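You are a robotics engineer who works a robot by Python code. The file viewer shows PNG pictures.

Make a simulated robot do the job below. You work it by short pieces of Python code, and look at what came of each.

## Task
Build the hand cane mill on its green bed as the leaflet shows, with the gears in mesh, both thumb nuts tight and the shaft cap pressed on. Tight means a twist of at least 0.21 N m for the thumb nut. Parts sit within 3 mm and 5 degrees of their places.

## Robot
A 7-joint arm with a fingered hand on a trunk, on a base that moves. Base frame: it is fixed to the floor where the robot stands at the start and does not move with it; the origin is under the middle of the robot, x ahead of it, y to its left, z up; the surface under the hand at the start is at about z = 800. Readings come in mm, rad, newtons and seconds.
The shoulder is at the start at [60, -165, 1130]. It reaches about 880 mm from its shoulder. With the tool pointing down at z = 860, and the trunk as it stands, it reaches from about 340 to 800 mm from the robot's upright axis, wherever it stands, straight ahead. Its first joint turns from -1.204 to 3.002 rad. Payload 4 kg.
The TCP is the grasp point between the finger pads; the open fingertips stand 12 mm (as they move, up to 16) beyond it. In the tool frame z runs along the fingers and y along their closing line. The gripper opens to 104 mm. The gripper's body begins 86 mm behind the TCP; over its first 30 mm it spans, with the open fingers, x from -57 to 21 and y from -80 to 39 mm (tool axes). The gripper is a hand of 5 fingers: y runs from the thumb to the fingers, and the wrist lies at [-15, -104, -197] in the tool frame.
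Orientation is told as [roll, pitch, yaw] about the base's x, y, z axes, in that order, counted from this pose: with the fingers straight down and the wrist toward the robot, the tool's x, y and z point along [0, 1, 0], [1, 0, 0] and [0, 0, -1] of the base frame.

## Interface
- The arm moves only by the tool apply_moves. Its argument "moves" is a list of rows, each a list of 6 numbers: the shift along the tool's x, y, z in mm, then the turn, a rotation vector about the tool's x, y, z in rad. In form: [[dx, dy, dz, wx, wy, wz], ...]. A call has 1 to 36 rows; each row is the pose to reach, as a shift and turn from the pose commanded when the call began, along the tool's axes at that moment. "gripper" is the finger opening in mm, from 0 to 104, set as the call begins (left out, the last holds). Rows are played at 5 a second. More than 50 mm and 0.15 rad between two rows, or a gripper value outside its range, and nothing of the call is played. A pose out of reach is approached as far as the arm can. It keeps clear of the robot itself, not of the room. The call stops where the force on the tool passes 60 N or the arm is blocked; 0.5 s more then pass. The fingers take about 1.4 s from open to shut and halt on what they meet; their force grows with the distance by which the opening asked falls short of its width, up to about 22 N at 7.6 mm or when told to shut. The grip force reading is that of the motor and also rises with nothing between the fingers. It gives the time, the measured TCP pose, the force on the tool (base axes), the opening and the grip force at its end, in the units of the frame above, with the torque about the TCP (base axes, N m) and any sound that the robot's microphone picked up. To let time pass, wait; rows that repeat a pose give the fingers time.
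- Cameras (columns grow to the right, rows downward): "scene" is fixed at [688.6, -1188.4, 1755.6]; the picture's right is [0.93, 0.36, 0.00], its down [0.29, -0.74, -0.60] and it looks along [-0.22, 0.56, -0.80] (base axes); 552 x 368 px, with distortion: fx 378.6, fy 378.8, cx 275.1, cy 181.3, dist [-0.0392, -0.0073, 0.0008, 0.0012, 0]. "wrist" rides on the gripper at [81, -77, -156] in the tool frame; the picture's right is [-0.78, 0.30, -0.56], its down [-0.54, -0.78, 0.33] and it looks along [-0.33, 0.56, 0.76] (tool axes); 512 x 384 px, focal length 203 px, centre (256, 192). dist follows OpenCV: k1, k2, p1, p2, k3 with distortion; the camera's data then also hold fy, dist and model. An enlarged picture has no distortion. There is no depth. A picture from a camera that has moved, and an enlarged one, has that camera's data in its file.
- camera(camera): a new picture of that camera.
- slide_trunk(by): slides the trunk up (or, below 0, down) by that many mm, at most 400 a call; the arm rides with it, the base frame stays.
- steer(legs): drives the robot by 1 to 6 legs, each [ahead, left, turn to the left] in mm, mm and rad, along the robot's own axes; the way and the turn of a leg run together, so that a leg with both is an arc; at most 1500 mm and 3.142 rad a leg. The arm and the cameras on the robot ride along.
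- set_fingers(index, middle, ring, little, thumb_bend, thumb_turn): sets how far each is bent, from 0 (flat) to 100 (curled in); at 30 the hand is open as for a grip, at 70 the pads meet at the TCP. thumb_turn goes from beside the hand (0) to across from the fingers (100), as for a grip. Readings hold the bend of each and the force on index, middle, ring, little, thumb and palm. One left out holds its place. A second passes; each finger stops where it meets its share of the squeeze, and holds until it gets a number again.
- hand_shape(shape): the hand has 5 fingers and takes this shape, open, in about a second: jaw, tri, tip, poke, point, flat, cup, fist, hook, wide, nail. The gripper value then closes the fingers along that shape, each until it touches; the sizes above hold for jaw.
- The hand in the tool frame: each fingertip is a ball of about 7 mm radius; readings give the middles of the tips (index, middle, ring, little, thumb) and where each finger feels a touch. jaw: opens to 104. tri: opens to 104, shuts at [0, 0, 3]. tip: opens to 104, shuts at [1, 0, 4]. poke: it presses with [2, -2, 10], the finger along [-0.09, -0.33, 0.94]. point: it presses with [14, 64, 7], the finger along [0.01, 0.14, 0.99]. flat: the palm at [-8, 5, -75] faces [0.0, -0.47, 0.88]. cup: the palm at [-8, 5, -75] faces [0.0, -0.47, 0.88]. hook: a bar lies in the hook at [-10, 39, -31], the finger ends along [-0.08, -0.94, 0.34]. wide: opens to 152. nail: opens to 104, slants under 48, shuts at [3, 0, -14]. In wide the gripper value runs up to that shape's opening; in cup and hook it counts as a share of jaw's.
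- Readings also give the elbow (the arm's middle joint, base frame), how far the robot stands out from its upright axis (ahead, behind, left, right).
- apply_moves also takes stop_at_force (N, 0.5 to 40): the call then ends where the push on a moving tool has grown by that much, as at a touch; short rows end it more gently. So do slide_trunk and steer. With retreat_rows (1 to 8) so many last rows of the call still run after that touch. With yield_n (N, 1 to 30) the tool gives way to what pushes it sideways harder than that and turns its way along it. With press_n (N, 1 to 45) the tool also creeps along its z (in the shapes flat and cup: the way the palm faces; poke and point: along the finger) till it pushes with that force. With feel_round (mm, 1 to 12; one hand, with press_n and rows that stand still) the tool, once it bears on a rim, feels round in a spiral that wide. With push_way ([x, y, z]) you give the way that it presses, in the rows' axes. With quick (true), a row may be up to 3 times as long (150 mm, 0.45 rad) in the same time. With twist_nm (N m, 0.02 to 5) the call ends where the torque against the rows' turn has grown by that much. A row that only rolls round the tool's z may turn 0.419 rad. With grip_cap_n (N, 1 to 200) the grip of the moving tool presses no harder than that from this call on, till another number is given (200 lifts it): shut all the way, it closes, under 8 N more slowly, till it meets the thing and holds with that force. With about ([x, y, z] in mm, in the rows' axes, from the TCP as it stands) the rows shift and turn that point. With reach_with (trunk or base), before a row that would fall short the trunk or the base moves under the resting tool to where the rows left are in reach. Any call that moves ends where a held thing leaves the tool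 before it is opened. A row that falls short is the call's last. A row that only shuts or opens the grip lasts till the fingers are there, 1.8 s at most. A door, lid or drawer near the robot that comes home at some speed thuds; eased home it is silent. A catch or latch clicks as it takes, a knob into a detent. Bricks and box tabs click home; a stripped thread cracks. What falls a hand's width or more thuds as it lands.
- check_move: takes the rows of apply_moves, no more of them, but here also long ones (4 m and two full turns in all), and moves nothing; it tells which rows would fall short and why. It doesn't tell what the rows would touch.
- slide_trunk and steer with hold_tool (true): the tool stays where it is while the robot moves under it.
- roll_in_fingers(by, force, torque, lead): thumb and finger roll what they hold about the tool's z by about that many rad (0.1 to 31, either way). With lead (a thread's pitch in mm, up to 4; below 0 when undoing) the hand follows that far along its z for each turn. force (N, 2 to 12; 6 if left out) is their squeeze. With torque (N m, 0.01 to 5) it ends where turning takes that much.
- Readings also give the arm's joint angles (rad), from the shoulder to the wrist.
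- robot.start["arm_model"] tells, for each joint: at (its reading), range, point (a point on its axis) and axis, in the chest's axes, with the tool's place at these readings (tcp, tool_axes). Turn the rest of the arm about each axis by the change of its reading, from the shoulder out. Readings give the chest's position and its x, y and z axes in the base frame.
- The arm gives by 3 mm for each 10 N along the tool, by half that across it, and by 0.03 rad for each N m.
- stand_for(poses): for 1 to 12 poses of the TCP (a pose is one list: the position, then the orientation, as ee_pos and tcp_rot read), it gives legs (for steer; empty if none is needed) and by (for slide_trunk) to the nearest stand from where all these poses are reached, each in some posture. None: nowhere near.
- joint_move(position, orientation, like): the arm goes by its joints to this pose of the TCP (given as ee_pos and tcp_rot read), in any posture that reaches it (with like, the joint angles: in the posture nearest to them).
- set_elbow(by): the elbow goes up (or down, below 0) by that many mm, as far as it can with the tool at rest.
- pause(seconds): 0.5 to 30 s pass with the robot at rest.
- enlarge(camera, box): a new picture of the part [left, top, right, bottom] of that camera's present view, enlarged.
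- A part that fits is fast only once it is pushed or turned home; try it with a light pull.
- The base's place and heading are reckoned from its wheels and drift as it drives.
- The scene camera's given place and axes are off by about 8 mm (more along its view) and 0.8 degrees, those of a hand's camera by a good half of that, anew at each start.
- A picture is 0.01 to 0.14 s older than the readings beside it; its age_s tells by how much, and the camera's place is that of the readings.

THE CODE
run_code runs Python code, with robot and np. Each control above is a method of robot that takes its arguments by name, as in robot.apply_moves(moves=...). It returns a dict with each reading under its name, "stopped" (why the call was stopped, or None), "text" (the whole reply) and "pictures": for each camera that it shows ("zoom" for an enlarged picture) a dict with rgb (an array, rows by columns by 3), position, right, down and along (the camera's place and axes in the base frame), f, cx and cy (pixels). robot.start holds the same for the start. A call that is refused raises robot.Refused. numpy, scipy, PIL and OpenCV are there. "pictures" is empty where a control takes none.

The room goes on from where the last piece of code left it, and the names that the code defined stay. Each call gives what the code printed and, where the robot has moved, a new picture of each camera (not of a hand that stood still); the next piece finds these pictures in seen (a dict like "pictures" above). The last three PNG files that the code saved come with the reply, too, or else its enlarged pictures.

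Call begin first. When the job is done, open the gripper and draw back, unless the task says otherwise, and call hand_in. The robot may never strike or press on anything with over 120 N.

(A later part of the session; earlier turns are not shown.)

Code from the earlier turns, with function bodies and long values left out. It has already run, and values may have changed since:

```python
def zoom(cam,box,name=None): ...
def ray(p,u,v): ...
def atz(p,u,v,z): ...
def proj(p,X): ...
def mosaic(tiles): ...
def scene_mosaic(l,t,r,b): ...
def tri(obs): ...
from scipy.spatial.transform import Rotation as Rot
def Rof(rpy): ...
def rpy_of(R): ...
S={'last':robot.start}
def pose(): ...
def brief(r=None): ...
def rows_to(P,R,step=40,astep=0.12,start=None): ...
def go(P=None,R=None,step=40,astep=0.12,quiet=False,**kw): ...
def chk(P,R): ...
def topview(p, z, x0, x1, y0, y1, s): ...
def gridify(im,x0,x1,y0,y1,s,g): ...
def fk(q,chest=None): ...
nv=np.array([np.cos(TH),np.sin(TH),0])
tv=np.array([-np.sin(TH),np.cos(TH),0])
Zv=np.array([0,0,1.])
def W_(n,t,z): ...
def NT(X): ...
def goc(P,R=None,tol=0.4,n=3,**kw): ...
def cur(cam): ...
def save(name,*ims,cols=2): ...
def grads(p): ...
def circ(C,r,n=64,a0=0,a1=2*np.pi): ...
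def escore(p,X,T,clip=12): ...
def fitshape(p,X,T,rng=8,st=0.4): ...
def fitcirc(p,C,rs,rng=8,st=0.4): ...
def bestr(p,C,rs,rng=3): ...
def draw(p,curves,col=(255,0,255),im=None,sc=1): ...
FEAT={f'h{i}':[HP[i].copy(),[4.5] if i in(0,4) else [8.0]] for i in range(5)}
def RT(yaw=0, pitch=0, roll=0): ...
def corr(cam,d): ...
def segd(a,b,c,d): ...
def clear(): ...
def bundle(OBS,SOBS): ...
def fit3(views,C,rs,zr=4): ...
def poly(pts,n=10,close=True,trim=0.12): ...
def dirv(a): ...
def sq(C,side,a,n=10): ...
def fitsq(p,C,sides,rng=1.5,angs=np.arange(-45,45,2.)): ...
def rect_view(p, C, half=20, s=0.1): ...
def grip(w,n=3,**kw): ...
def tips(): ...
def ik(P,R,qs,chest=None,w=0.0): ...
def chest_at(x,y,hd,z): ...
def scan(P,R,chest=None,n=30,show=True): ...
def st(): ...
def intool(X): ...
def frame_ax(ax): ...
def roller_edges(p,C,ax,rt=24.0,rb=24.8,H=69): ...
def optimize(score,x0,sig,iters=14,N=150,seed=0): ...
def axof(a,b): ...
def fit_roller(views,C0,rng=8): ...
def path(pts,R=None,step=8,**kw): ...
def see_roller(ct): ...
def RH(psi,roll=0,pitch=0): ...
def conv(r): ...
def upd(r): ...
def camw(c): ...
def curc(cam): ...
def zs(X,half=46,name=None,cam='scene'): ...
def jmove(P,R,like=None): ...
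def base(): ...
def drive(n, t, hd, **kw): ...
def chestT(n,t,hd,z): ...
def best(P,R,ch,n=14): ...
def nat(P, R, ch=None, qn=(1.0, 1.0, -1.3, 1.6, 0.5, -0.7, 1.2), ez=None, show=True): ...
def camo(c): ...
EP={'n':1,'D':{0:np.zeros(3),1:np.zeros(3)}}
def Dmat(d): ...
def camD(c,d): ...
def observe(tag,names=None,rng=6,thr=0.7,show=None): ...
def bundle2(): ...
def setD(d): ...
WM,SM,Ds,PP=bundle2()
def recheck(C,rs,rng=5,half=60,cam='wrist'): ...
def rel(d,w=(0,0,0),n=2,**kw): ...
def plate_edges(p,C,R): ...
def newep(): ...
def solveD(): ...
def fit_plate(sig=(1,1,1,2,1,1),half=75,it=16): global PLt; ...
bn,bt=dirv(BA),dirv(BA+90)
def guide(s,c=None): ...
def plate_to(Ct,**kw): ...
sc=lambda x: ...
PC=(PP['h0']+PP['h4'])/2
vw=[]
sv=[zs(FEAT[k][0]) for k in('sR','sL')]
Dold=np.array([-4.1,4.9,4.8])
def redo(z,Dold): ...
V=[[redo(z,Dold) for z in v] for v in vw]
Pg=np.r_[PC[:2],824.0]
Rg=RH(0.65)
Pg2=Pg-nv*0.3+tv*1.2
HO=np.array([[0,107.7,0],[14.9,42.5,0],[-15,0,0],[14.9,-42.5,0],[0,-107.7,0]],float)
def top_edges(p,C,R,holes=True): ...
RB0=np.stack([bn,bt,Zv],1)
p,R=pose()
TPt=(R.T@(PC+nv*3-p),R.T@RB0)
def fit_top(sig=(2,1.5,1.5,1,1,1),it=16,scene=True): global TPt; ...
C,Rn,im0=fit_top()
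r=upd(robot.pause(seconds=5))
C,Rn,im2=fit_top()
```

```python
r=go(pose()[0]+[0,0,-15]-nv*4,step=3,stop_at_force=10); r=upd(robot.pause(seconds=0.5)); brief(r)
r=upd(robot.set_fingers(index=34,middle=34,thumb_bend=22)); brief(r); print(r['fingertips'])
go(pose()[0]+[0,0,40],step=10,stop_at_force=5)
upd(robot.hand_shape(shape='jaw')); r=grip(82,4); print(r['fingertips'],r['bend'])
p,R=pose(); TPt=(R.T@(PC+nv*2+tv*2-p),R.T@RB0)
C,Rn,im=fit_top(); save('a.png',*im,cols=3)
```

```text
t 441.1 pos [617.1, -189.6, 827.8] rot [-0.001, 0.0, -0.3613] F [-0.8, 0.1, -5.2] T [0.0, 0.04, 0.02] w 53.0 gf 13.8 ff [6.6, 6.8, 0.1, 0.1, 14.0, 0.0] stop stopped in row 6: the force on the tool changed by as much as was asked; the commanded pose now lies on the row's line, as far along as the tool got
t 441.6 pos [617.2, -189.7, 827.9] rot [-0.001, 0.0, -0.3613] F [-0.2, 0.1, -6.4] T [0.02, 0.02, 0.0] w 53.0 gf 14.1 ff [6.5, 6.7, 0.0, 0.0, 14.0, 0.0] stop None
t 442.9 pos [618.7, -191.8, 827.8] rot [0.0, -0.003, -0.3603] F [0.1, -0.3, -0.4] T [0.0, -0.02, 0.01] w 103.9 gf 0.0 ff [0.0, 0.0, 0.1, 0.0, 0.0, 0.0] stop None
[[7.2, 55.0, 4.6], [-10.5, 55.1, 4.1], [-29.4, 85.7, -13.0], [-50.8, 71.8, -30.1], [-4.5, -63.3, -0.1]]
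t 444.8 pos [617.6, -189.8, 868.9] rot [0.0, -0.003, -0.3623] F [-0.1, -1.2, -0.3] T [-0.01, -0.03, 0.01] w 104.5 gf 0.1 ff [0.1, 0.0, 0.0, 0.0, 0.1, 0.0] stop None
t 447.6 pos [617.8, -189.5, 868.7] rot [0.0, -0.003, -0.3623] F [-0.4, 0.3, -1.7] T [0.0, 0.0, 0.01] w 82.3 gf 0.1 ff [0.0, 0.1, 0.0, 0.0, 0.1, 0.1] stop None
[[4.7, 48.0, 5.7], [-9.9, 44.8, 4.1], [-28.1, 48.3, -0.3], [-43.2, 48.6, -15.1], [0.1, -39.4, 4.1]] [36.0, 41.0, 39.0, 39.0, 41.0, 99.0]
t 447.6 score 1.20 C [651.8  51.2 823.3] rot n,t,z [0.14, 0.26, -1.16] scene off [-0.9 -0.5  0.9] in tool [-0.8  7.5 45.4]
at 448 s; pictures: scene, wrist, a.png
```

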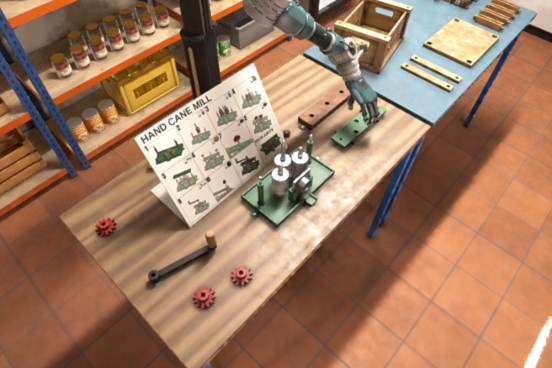

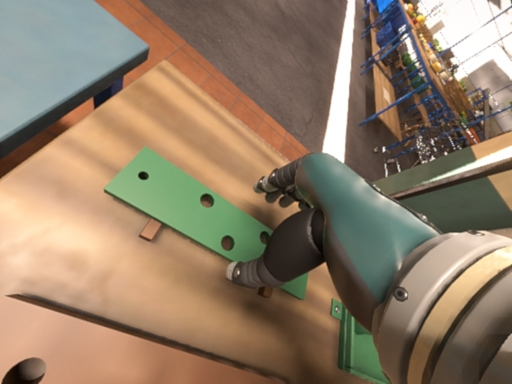

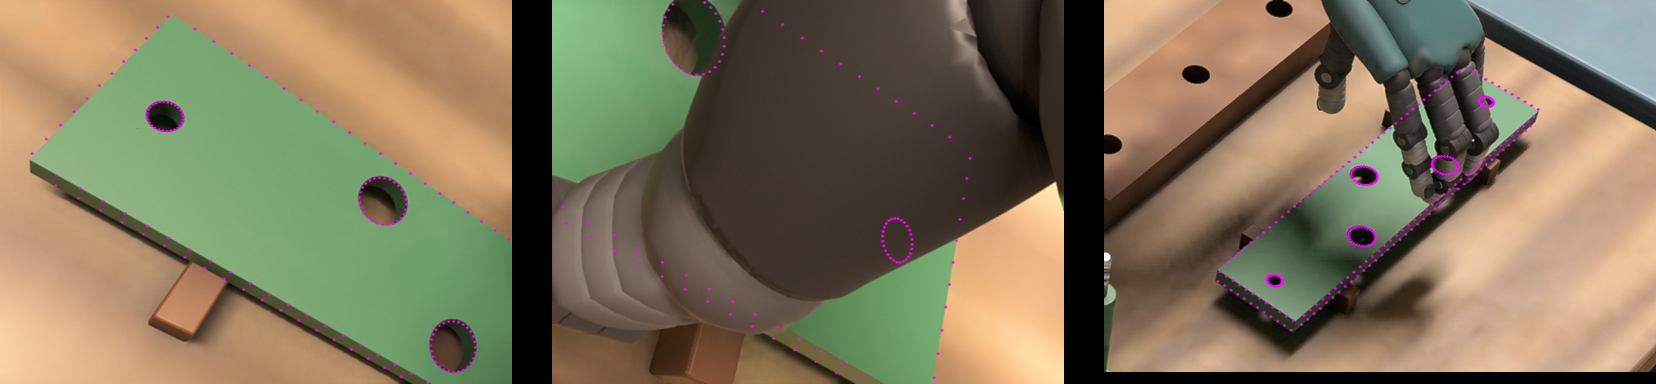

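```python
r=upd(robot.pause(seconds=1)); print(r['fingertips'])
Rg=RH(-0.5); Pg=np.r_[C[:2],820.2]+tv*1
goc(Pg+[0,0,25],Rg,tol=0.7); goc(Pg,Rg,tol=0.7,stop_at_force=4); st()
r=grip(0,6); print(r['fingertips'],r['bend'])
p,R=pose(); TPt=(R.T@(C-p),R.T@Rn)
C,Rn,im0=fit_top()
r=upd(robot.set_fingers(ring=15,little=10)); r=upd(robot.pause(seconds=2)); brief(r); print(r['fingertips'],r['bend'])
C,Rn,im1=fit_top(); save('a.png',*im0,*im1,cols=3)
```

```text
[[6.2, 47.5, 5.7], [-9.9, 44.8, 4.1], [-28.1, 48.3, -0.3], [-43.2, 48.6, -15.1], [-0.2, -36.5, 4.1]]
t 451.1 pos [625.4, -192.6, 847.7] rot [0.009, -0.003, -0.3853] F [0.2, -0.5, 0.0] T [0.01, 0.02, 0.0] w 82.2 gf 0.0 ff [0.0, 0.0, 0.0, 0.1, 0.0, 0.0] stop None
t 454.3 pos [623.2, -192.4, 821.5] rot [0.003, 0.0, -0.3913] F [0.6, -0.4, -0.4] T [-0.01, 0.01, 0.02] w 82.2 gf 0.1 ff [0.0, 0.0, 0.1, 0.0, 0.0, 0.0] stop None
q [1.086, 0.408, -1.991, 1.004, 0.536, -0.735, 1.789] {'fore': 157, 'upper': 176, 'cam': 290, 'elbow': array([ 417., -158., 1240.]), 'chest': 1394.5} []
t 456.9 pos [623.9, -191.9, 822.2] rot [0.004, 0.001, -0.3893] F [0.1, -0.3, 0.3] T [-0.01, -0.03, 0.07] w 48.3 gf 21.8 ff [12.1, 6.8, 3.1, 0.0, 21.4, 0.0] stop None
[[5.6, 34.6, 3.6], [-10.8, 33.8, 4.2], [-28.0, 33.5, 0.1], [-43.0, 29.4, -11.5], [0.5, -33.2, 3.1]] [50.0, 49.0, 50.0, 55.0, 55.0, 100.0]
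t 456.9 score 1.08 C [651.   51.8 823.1] rot n,t,z [0.05, 0.35, -1.1] scene off [-0.8 -0.5  0.1] in tool [-0.2  0.3 -0.9]
t 460.0 pos [623.9, -191.6, 822.3] rot [0.003, 0.002, -0.3913] F [0.4, 0.2, -0.2] T [0.02, -0.01, 0.05] w 52.4 gf 19.1 ff [12.3, 6.9, 0.0, 0.1, 19.4, 0.0] stop None
[[4.3, 33.9, 4.0], [-10.8, 33.8, 4.2], [-30.0, 71.7, -7.1], [-47.1, 61.6, -21.4], [0.5, -33.2, 3.1]] [50.0, 49.0, 21.0, 23.0, 58.0, 100.0]
t 460.0 score 1.09 C [650.9  51.9 823.1] rot n,t,z [0.04, 0.63, -1.13] scene off [-0.8 -0.6 -0.1] in tool [-0.4  0.4 -0.8]
at 460 s; pictures: scene, wrist, a.png
```

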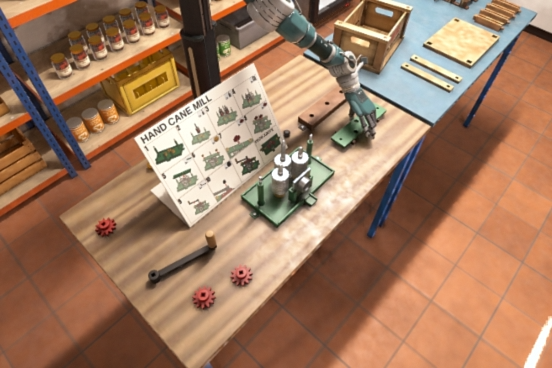

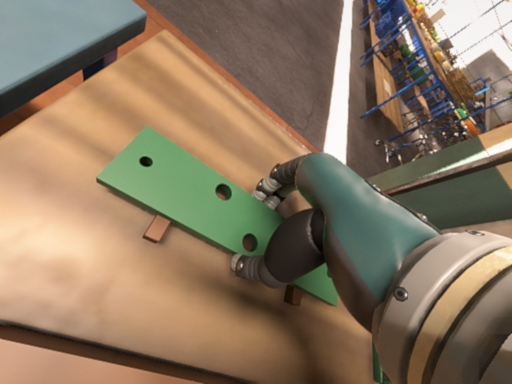

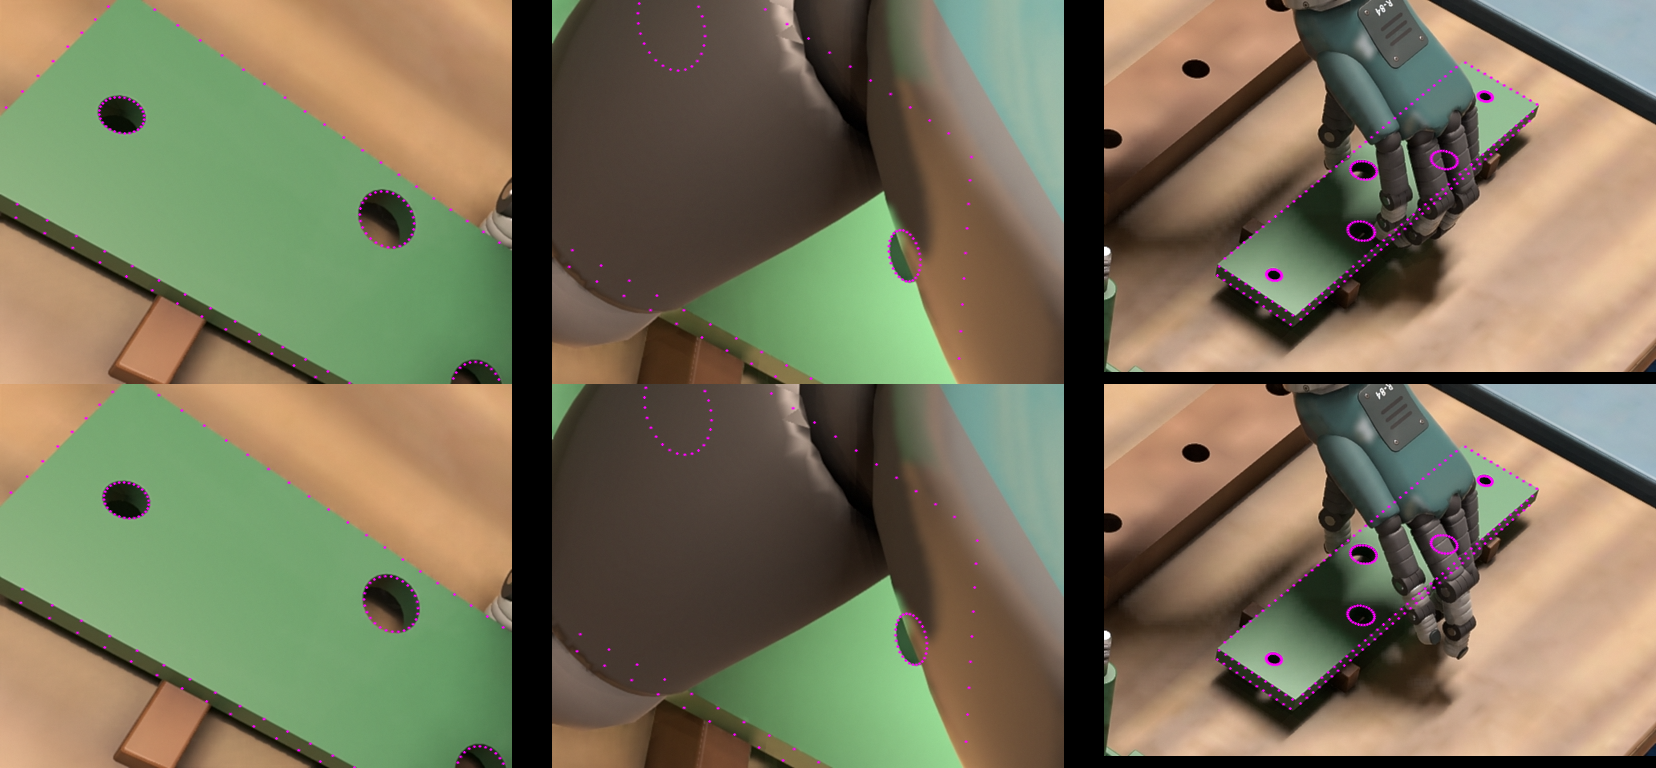

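```python
r=go(pose()[0]+[0,0,15],step=3); r=upd(robot.pause(seconds=0.6)); brief(r); print(r['fingertips'])
C,Rn,im1=fit_top()
path([pose()[0]+[0,0,175]],RH(0),step=10); st(); r=upd(robot.pause(seconds=0.6)); print(r['fingertips'])
C,Rn,im2=fit_top(); save('a.png',*im1,*im2,cols=3)
```

```text
t 461.3 pos [622.0, -192.4, 837.1] rot [0.003, 0.002, -0.3913] F [0.6, 0.1, -9.0] T [-0.02, 0.01, 0.0] w 52.4 gf 18.3 ff [12.1, 6.6, 0.0, 0.0, 18.7, 0.0] stop None
t 461.9 pos [622.1, -191.9, 836.6] rot [0.003, 0.002, -0.3913] F [-0.7, -0.4, -9.9] T [0.03, 0.01, -0.03] w 52.4 gf 19.0 ff [12.0, 6.5, 0.1, 0.1, 18.7, 0.0] stop None
[[6.4, 34.1, 3.7], [-10.8, 33.8, 4.2], [-30.0, 71.7, -7.1], [-47.1, 61.6, -21.4], [0.5, -33.2, 3.1]]
t 461.9 score 1.12 C [650.1  50.7 837.4] rot n,t,z [0.99, 0.05, -1.27] scene off [-1.2 -0.5 -0. ] in tool [-0.6  1.2 -0.8]
t 467.7 pos [623.9, -190.2, 1012.0] rot [-0.003, -0.003, -0.3763] F [-0.6, 0.3, -8.9] T [0.02, 0.02, 0.01] w 52.4 gf 18.5 ff [11.9, 6.6, 0.0, 0.0, 18.7, 0.0] stop None
q [1.454, 0.653, -1.967, 1.548, 0.733, -1.04, 1.656] {'fore': 259, 'upper': 293, 'cam': 317, 'elbow': array([ 439., -228., 1360.]), 'chest': 1398.7} []
[[6.4, 34.1, 3.7], [-10.8, 33.8, 4.2], [-30.0, 71.7, -7.1], [-47.1, 61.6, -21.4], [0.5, -33.2, 3.1]]
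t 468.3 score 1.08 C [ 650.9   52.1 1012. ] rot n,t,z [0.97, -0.35, -0.48] scene off [-0.3 -0.3 -0.1] in tool [-1.5  0.8  0. ]
at 468 s; pictures: scene, wrist, a.png
```

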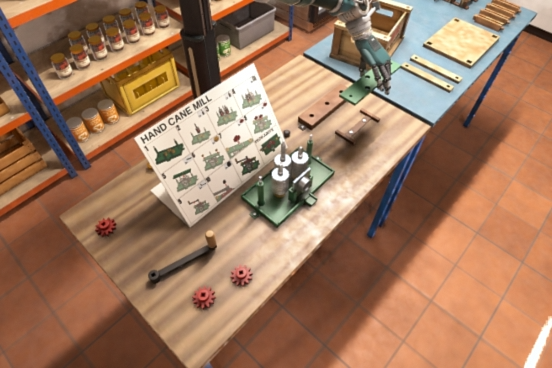

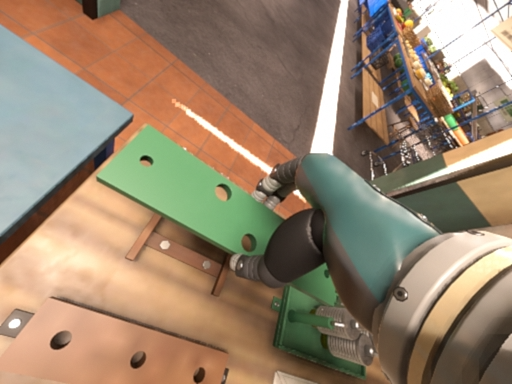

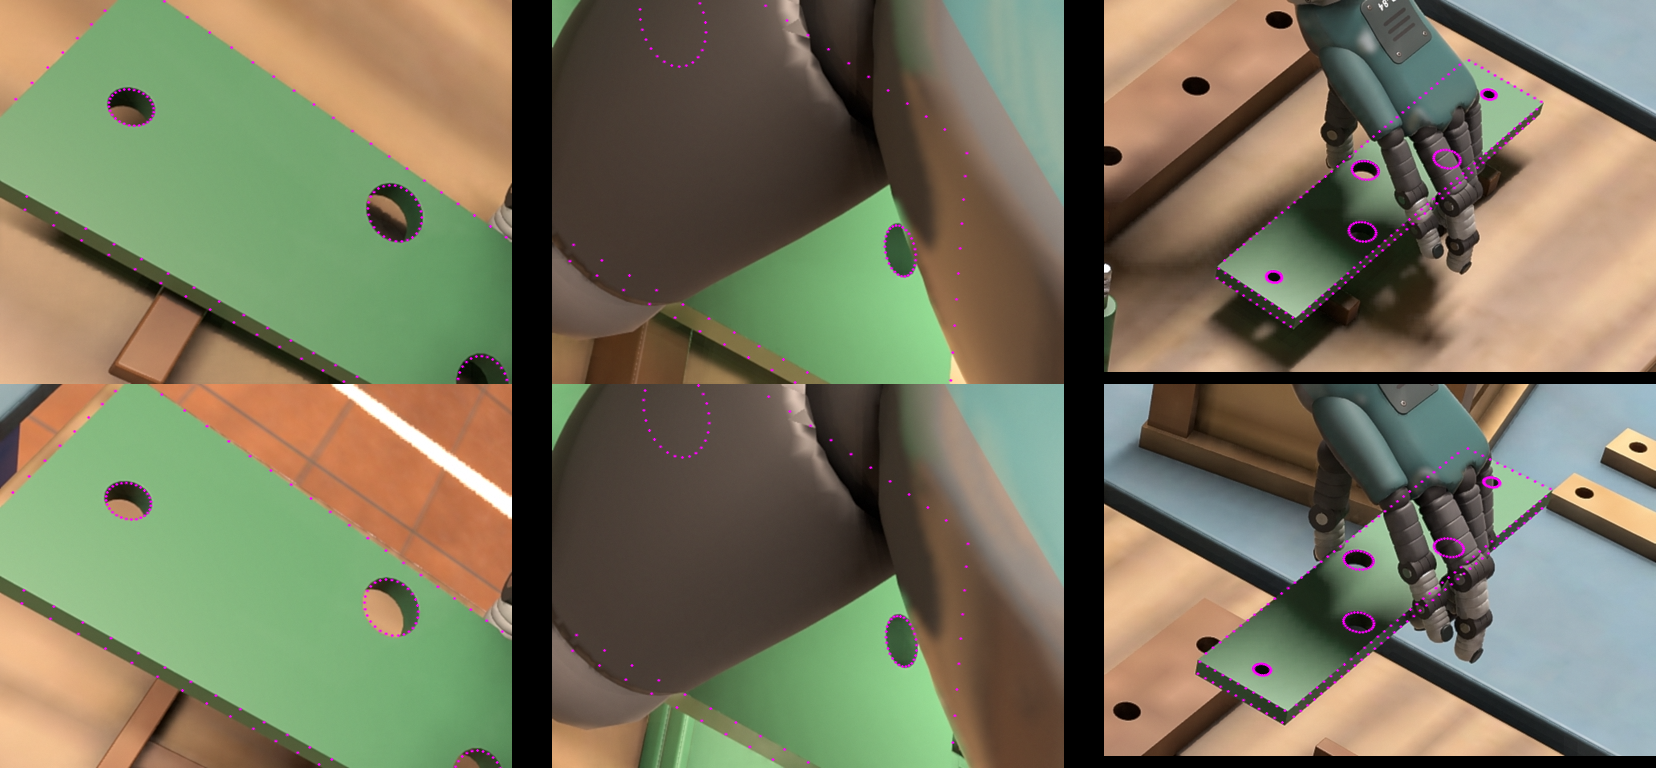

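```python
SR_=W_(628.3,-201.3,935.5); SL_=W_(631.2,-417.4,935.5); SM_=(SR_+SL_)/2; BA=0.75; bn,bt=dirv(BA),dirv(BA+90); RB0=np.stack([bn,bt,Zv],1)
def top_to(z,off=np.zeros(3)):
    R=RB0@TPt[1].T; return np.r_[SM_[:2],z]+off-R@TPt[0],R
P,R=top_to(1008); path([W_(650,-130,1012),P],R,step=14); st(); upd(robot.pause(seconds=0.6))
C,Rn,im=fit_top(sig=(1,1,1,0.7,0.7,0.7)); print('target',NT(SM_))
P,R=top_to(1000); go(P,R,step=4); upd(robot.pause(seconds=0.6))
C,Rn,im=fit_top(sig=(1,1,1,0.7,0.7,0.7))
o=recheck(PP['r2'],[24.],4,50); o2=recheck(SR_,[3.],3,43)
save('a.png',*im,o[2],o2[2],zs(C,70,cam='wrist'),cols=3)
```

```text
t 476.0 pos [471.5, -521.0, 1008.2] rot [-0.017, 0.004, -0.3663] F [0.2, -0.3, -9.7] T [0.02, 0.0, 0.02] w 52.4 gf 18.4 ff [11.8, 6.7, 0.0, 0.0, 18.6, 0.0] stop None
q [1.48, 1.45, -2.061, 1.628, 0.827, -0.531, 1.056] {'fore': 192, 'upper': 333, 'cam': 191, 'elbow': array([ 281., -439., 1388.]), 'chest': 1400.4} []
t 476.6 score 1.05 C [ 631.9 -310.5 1008. ] rot n,t,z [0.74, -0.15, 0.06] scene off [ 0.9 -0.  -0.2] in tool [-0.2  1.6  0.3]
target [ 629.8 -309.4  935.5]
t 477.4 pos [469.9, -517.7, 999.7] rot [-0.027, 0.005, -0.3663] F [-0.5, 0.0, -8.9] T [0.01, 0.0, -0.04] w 52.4 gf 18.3 ff [11.9, 6.6, 0.1, 0.1, 18.6, 0.0] stop None
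t 478.0 score 1.04 C [ 630.  -308.2 1001.2] rot n,t,z [-0.72, -0.13, -0.02] scene off [ 0.5 -1.1 -0.8] in tool [-1.   1.9 -2.7]
recheck wrist [1.1 0.9 0. ] 0.2
recheck wrist [1.4 0.2 0. ] 0.08
at 478 s; pictures: scene, wrist, a.png
```

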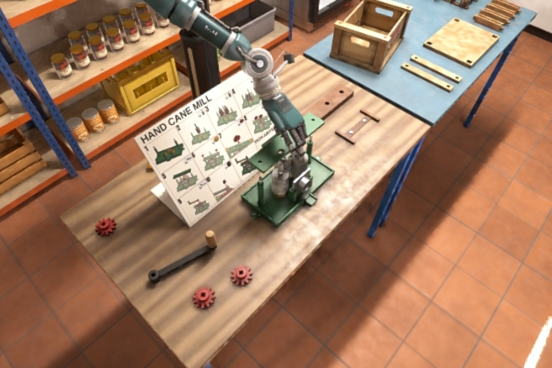

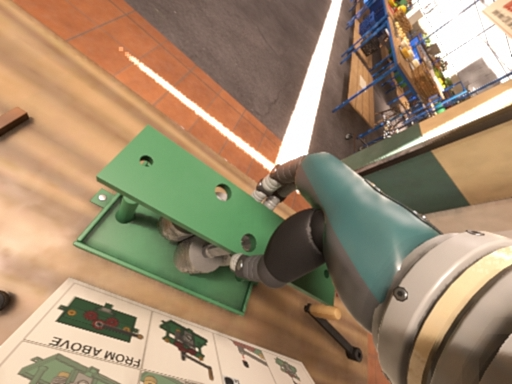

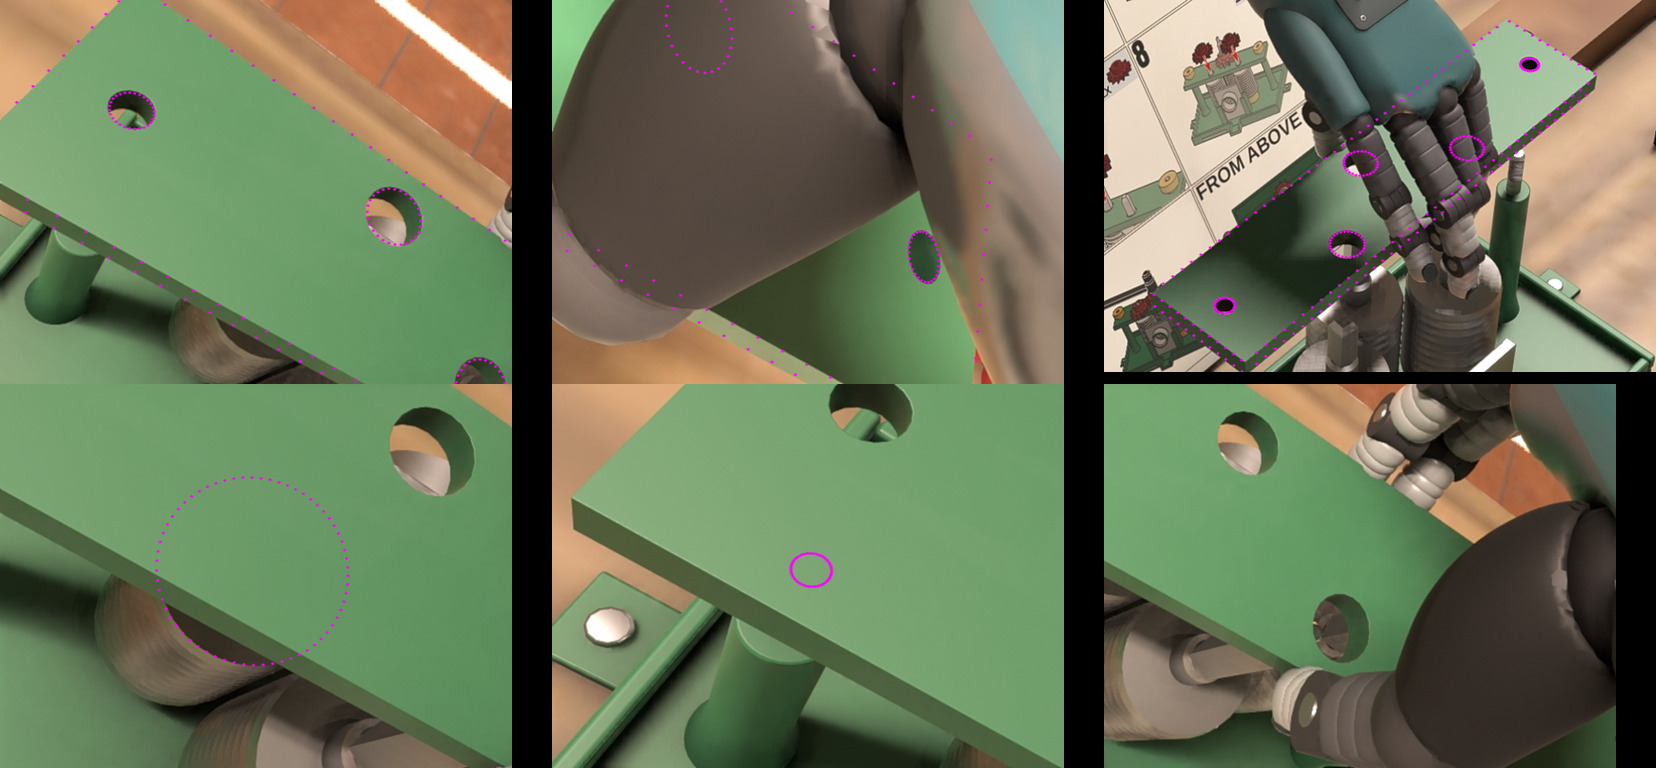

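```python
p,R=pose(); R2=Rot.from_rotvec(np.radians(0.4)*bn).as_matrix()@R
r=go(p+[0,0,-42]-tv*0.6-nv*0.4,R2,step=4,stop_at_force=3); st(); r=upd(robot.pause(seconds=0.6)); brief(r)
C,Rn,im=fit_top(sig=(1,1,1,0.7,0.7,0.7))
save('a.png',*im,zs(C,60,cam='wrist'),zs(SL_),zs(SR_),cols=3)
```

```text
t 480.7 pos [468.5, -520.3, 958.4] rot [-0.027, 0.005, -0.3663] F [1.5, -0.1, -10.0] T [0.04, -0.02, -0.04] w 52.4 gf 18.6 ff [12.2, 6.5, 0.0, 0.0, 18.5, 0.0] stop None
q [1.332, 1.368, -2.054, 1.539, 0.649, -0.442, 1.267] {'fore': 158, 'upper': 309, 'cam': 163, 'elbow': array([ 305., -428., 1370.]), 'chest': 1400.4} []
t 481.3 pos [468.5, -520.2, 958.5] rot [-0.027, 0.005, -0.3663] F [0.9, 0.5, -9.3] T [0.01, -0.02, -0.01] w 52.4 gf 18.6 ff [12.2, 6.4, 0.0, 0.0, 18.5, 0.0] stop None
t 481.3 score 1.01 C [ 628.5 -310.   957.3] rot n,t,z [-0.07, 0.02, -0.55] scene off [ 0.7 -0.7 -0.3] in tool [0.6 1.  1.1]
at 481 s; pictures: scene, wrist, a.png
```

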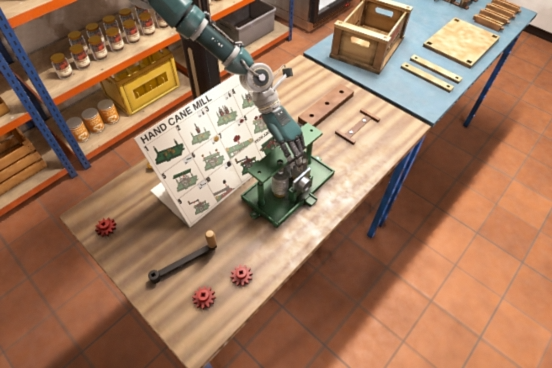

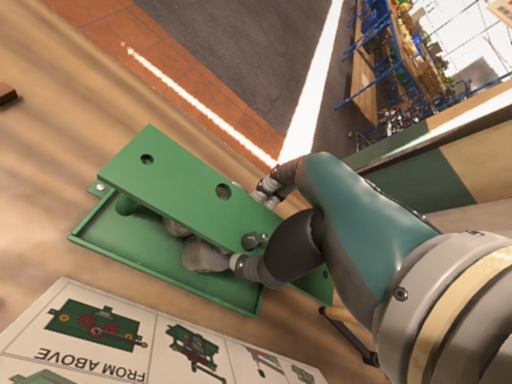

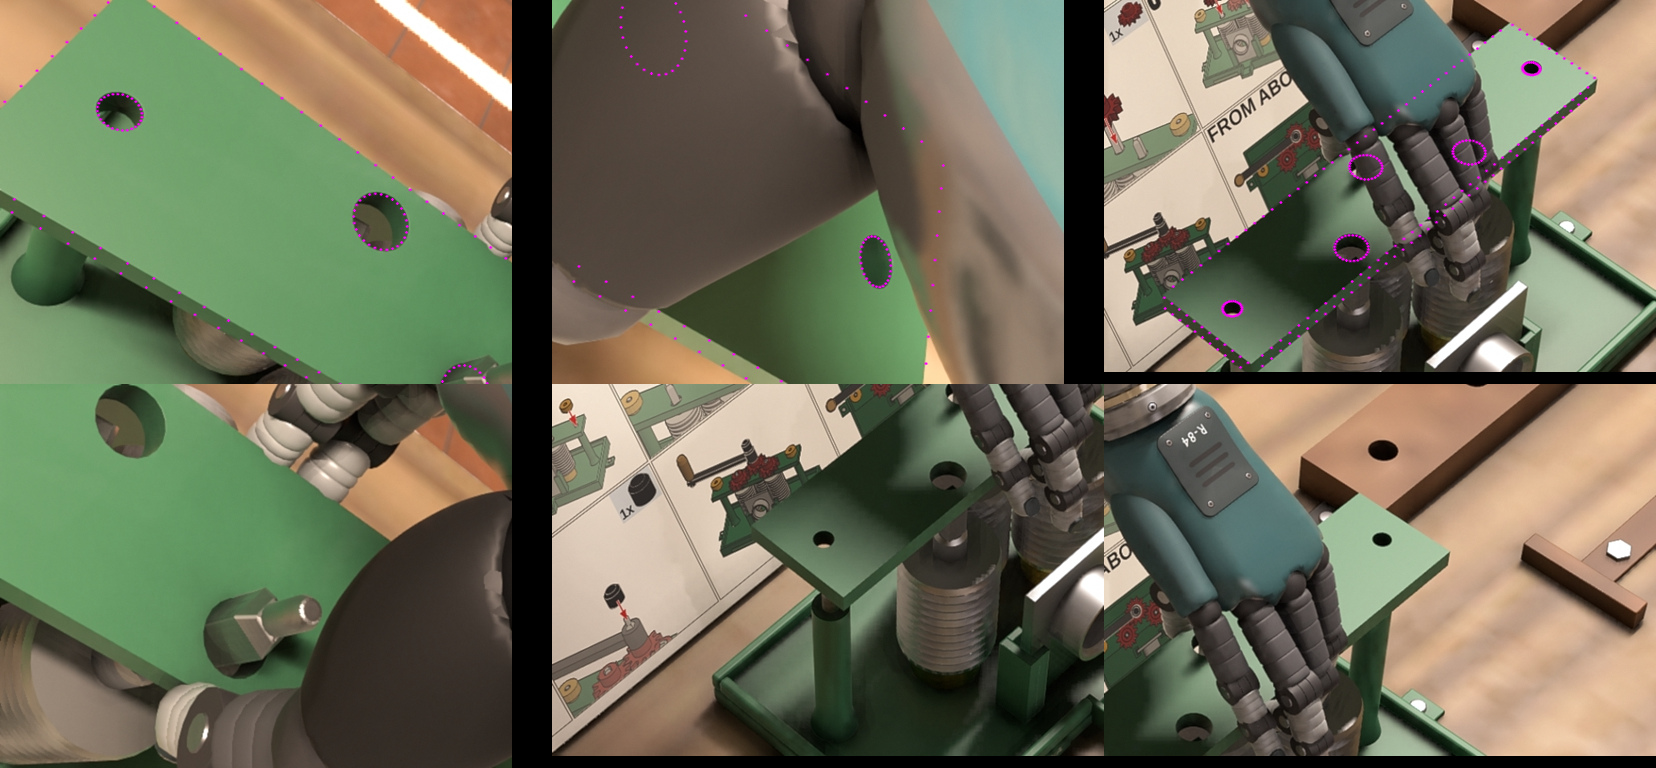

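```python
def adj(d=(0,0,0),rot=(0,0,0),n=3,**kw):
    # relative to the commanded pose: d in table frame (n,t,z), rot in degrees about n,t,z
    p,R=pose(); dd=R.T@W_(*d); w=R.T@W_(*np.radians(rot))
    rows=[list(map(float,np.r_[dd,w]*(i+1)/n)) for i in range(n)]; rows.append(rows[-1])
    r=upd(robot.apply_moves(moves=rows,**kw)); brief(r); return r
adj((0.9,0.7,-1),(0,0,0.5))
adj((0,0,-10),n=5,stop_at_force=3); r=upd(robot.pause(seconds=0.6)); brief(r)
C,Rn,im=fit_top(sig=(0.7,0.7,0.7,0.5,0.5,0.5))
print('holes',NT(C+Rn@HO[0]),NT(C+Rn@HO[4]),'studs',NT(SR_),NT(SL_))
save('a.png',zs(C,60,cam='wrist'),zs(SR_,43,cam='wrist'),zs(SL_),zs(SR_),cols=2)
```

```text
t 483.0 pos [470.6, -517.7, 956.5] rot [-0.027, 0.007, -0.3563] F [0.7, -0.6, -10.2] T [0.01, 0.0, -0.01] w 52.4 gf 18.5 ff [12.2, 6.6, 0.1, 0.0, 18.6, 0.0] stop None
t 484.4 pos [471.0, -517.4, 947.3] rot [-0.027, 0.007, -0.3563] F [-0.6, 0.2, -9.8] T [0.03, 0.02, 0.01] w 52.4 gf 19.0 ff [12.1, 6.6, 0.1, 0.1, 18.5, 0.0] stop None
t 485.0 pos [470.5, -517.7, 947.7] rot [-0.027, 0.007, -0.3563] F [0.1, 0.2, -9.1] T [0.02, 0.01, -0.01] w 52.4 gf 19.0 ff [12.0, 6.6, 0.0, 0.1, 18.6, 0.0] stop None
t 485.0 score 1.04 C [ 629.4 -308.   946.8] rot n,t,z [0.1, 0.03, 0.1] scene off [ 1.  -0.3 -0.8] in tool [-0.6  1.1  0.9]
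holes [ 627.9 -200.3  947. ] [ 631.  -415.7  946.7] studs [ 628.3 -201.3  935.5] [ 631.2 -417.4  935.5]
at 485 s; pictures: scene, wrist, a.png
```

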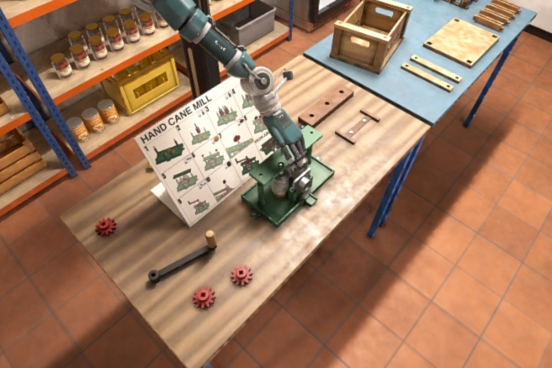

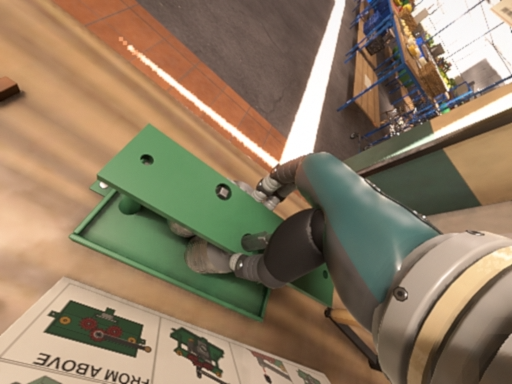

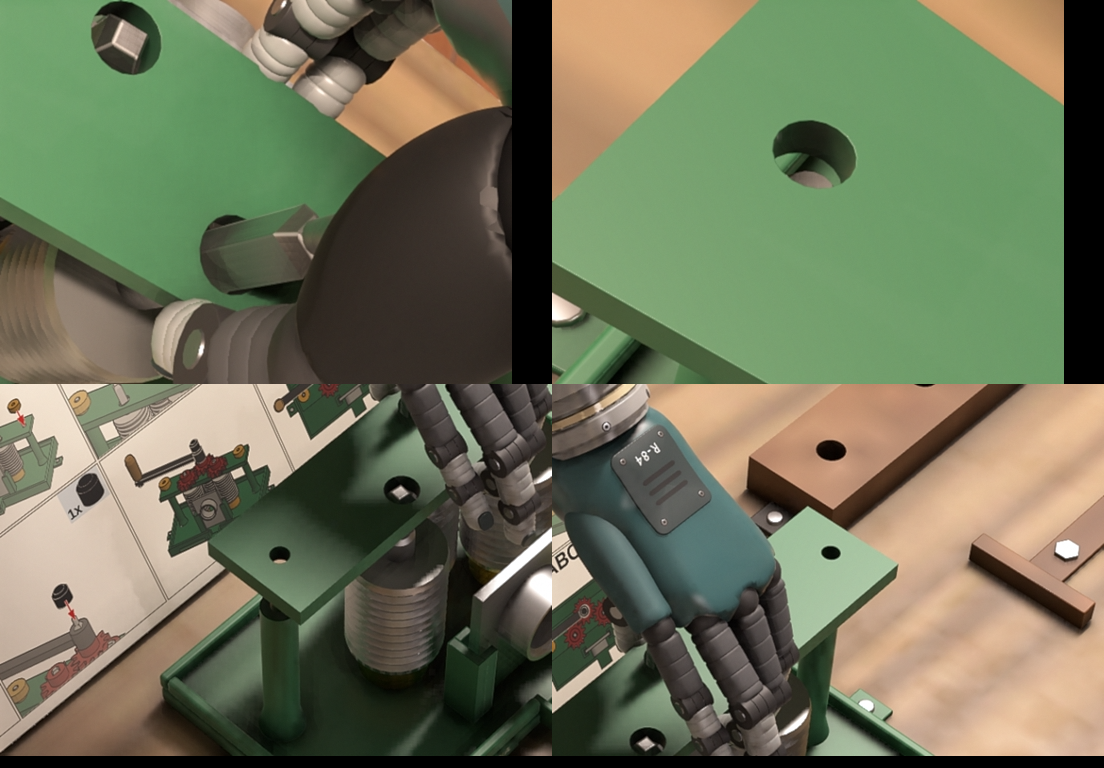

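```python
adj((0.1,-0.8,-1))
r=adj((0,0,-10),n=8,stop_at_force=3); r=upd(robot.pause(seconds=0.6)); brief(r)
C,Rn,im=fit_top(sig=(0.7,0.7,1.5,0.7,0.5,0.5))
print('holes',NT(C+Rn@HO[0]),NT(C+Rn@HO[4]))
save('a.png',zs(C,60,cam='wrist'),zs(SR_,43,cam='wrist'),zs(SL_),zs(SR_),cols=2)
```

```text
t 485.9 pos [469.3, -518.9, 945.9] rot [-0.027, 0.007, -0.3563] F [-0.9, 0.1, -8.6] T [0.0, -0.02, 0.0] w 52.4 gf 18.4 ff [12.0, 6.6, 0.0, 0.0, 18.6, 0.0] stop None
t 487.8 pos [469.0, -518.4, 936.2] rot [-0.027, 0.007, -0.3563] F [0.7, 0.2, -10.3] T [-0.04, 0.01, 0.02] w 52.4 gf 19.0 ff [12.1, 6.8, 0.1, 0.1, 18.9, 0.0] stop None
t 488.4 pos [469.1, -518.3, 936.3] rot [-0.027, 0.007, -0.3563] F [0.2, 0.3, -9.4] T [0.03, 0.0, -0.01] w 52.4 gf 18.6 ff [12.2, 6.7, 0.0, 0.1, 18.9, 0.1] stop None
t 488.4 score 0.97 C [ 628.7 -309.7  935.9] rot n,t,z [0.18, -0.02, 0.08] scene off [ 0.7 -0.4 -0.5] in tool [-1.2  1.4  0.4]
holes [ 627.1 -202.   936.2] [ 630.2 -417.4  935.6]
at 488 s; pictures: scene, wrist, a.png
```

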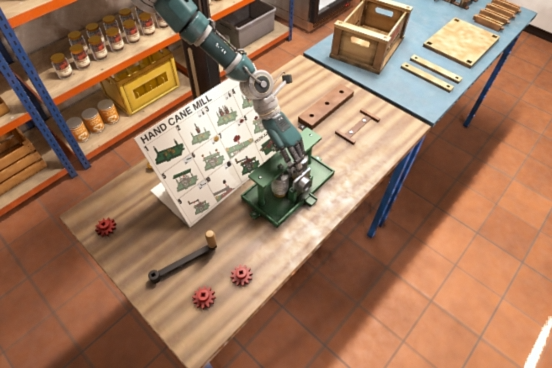

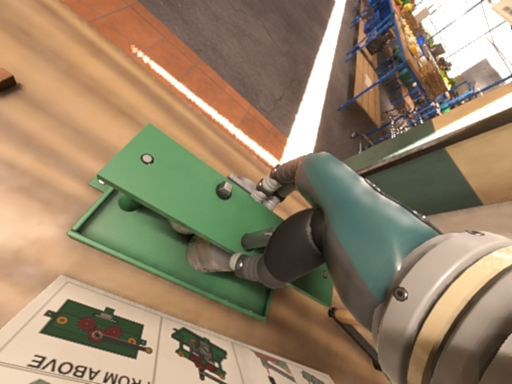

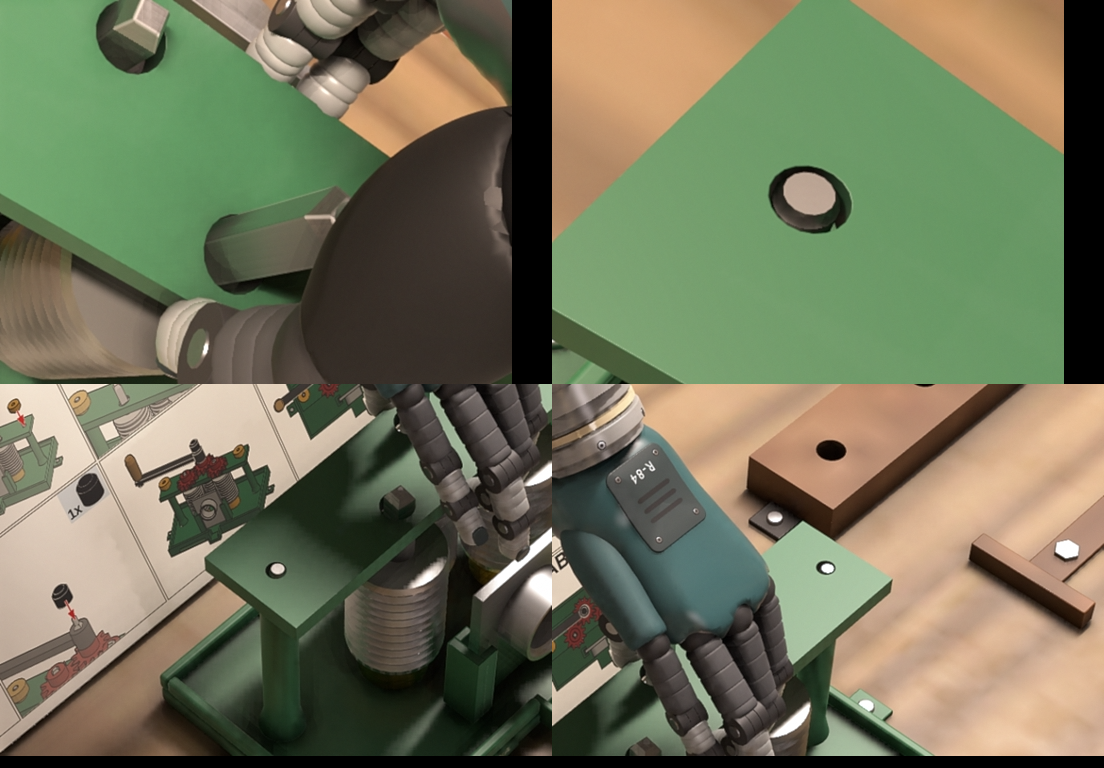

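```python
r=adj((0.4,0,-24),n=12,stop_at_force=10); r=upd(robot.pause(seconds=0.6)); brief(r); st()
C,Rn,im=fit_top(sig=(0.7,0.7,1.5,0.7,0.5,0.5))
print('holes',NT(C+Rn@HO[0]),NT(C+Rn@HO[4]))
save('a.png',zs(C,60,cam='wrist'),zs(SR_,43,cam='wrist'),zs(SL_),zs(SR_),cols=2)
```

```text
t 491.4 pos [471.1, -519.0, 918.3] rot [-0.027, 0.005, -0.3563] F [-0.9, -0.1, -5.3] T [0.0, -0.03, -0.03] w 52.4 gf 19.8 ff [12.3, 7.2, 0.0, 0.0, 19.2, 0.1] stop stopped in row 12: the force on the tool changed by as much as was asked; the commanded pose now lies on the row's line, as far along as the tool got
t 492.0 pos [471.2, -519.0, 918.3] rot [-0.027, 0.005, -0.3563] F [-0.1, 0.0, -5.5] T [-0.01, -0.03, 0.0] w 52.4 gf 19.3 ff [12.2, 7.0, 0.1, 0.0, 19.3, 0.0] stop None
q [1.19, 1.288, -2.002, 1.436, 0.529, -0.375, 1.407] {'fore': 136, 'upper': 289, 'cam': 149, 'elbow': array([ 320., -414., 1353.]), 'chest': 1400.4} []
t 492.0 score 0.87 C [ 630.6 -309.1  917.7] rot n,t,z [-0.07, 0.24, 0.01] scene off [ 0.3 -0.3  0.1] in tool [-0.7  1.1  0.6]
holes [ 629.2 -201.4  917.5] [ 632.  -416.8  917.8]
at 492 s; pictures: scene, wrist, a.png
```

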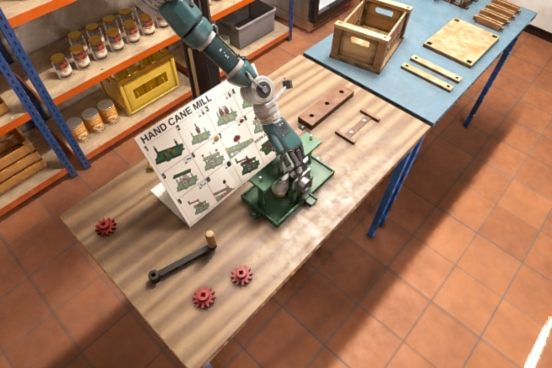

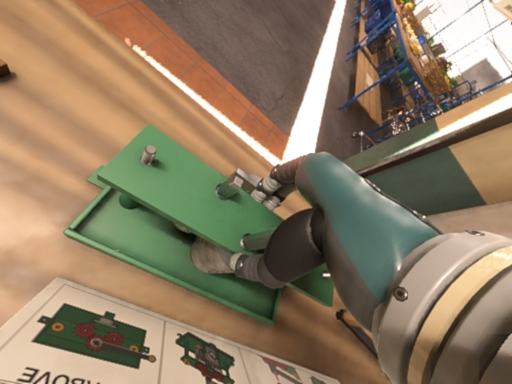

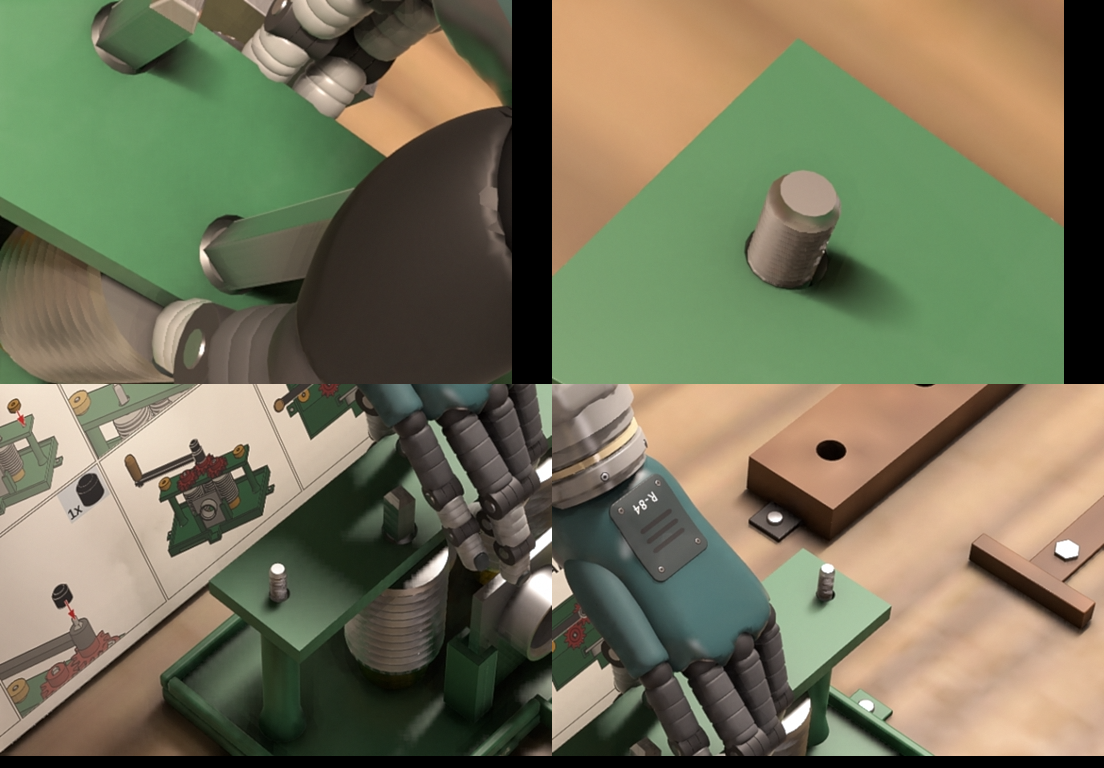

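```python
adj((0,0,-1.5),n=2)
r=upd(robot.set_fingers(index=34,middle=34,thumb_bend=22)); brief(r); upd(robot.pause(seconds=0.5)); print(S['last']['fingertips'])
go(pose()[0]+[0,0,100],step=10,stop_at_force=4); st()
go(W_(670,-370,1050),RH(10,-5)); upd(robot.pause(seconds=0.5))
SH={'c':np.r_[PP['b0'][:2],969.],'L':np.r_[PP['b1'][:2],945.5],'R':np.r_[PP['b2'][:2],945.5]}
zz={k:zs(v,43,cam='wrist') for k,v in SH.items()}
save('a.png',*[rect_view(zz[k],SH[k],14,0.07) for k in('R','c','L')],cols=3)
for k in 'RL': print(k,fitsq(zz[k],SH[k],[5.5,6]))
save('b.png',zs(SM_))
```

```text
t 492.6 pos [471.2, -519.0, 918.1] rot [-0.026, 0.007, -0.3543] F [-0.6, -0.4, -3.6] T [0.0, -0.03, -0.04] w 52.4 gf 19.7 ff [12.2, 7.0, 0.1, 0.1, 19.4, 0.0] stop None
t 494.0 pos [470.0, -518.6, 915.7] rot [-0.029, 0.007, -0.3573] F [-0.1, 0.1, 0.0] T [0.05, 0.02, -0.01] w 104.0 gf 0.2 ff [0.0, 0.0, 0.0, 0.1, 0.0, 0.0] stop None
[[6.5, 53.9, 4.3], [-11.6, 53.9, 4.3], [-30.1, 79.9, -8.9], [-50.1, 72.1, -31.2], [-8.2, -65.8, -2.0]]
t 499.1 pos [470.4, -518.7, 1018.7] rot [-0.028, 0.005, -0.3573] F [0.2, 0.9, 0.0] T [-0.01, -0.02, 0.01] w 104.9 gf 0.0 ff [0.0, 0.0, 0.0, 0.1, 0.0, 0.0] stop None
q [1.415, 1.468, -1.962, 1.649, 0.848, -0.567, 1.005] {'fore': 199, 'upper': 333, 'cam': 194, 'elbow': array([ 278., -443., 1387.]), 'chest': 1399.8} []
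t 500.1 pos [483.6, -591.8, 1047.2] rot [0.093, 0.004, -0.2043] F [0.0, -0.2, -0.1] T [0.03, -0.02, -0.03] w 105.0 gf 0.0 ff [0.0, 0.0, 0.1, 0.0, 0.0, 0.0] stop None
R (np.float64(0.8630200497289728), array([ 500.9, -484.4,  945.5]), 5.5, np.float64(5.0))
L (np.float64(0.7586199781838406), array([ 470.3, -564.4,  945.5]), 5.5, np.float64(-7.0))
at 501 s; pictures: scene, wrist, a.png, b.png
```

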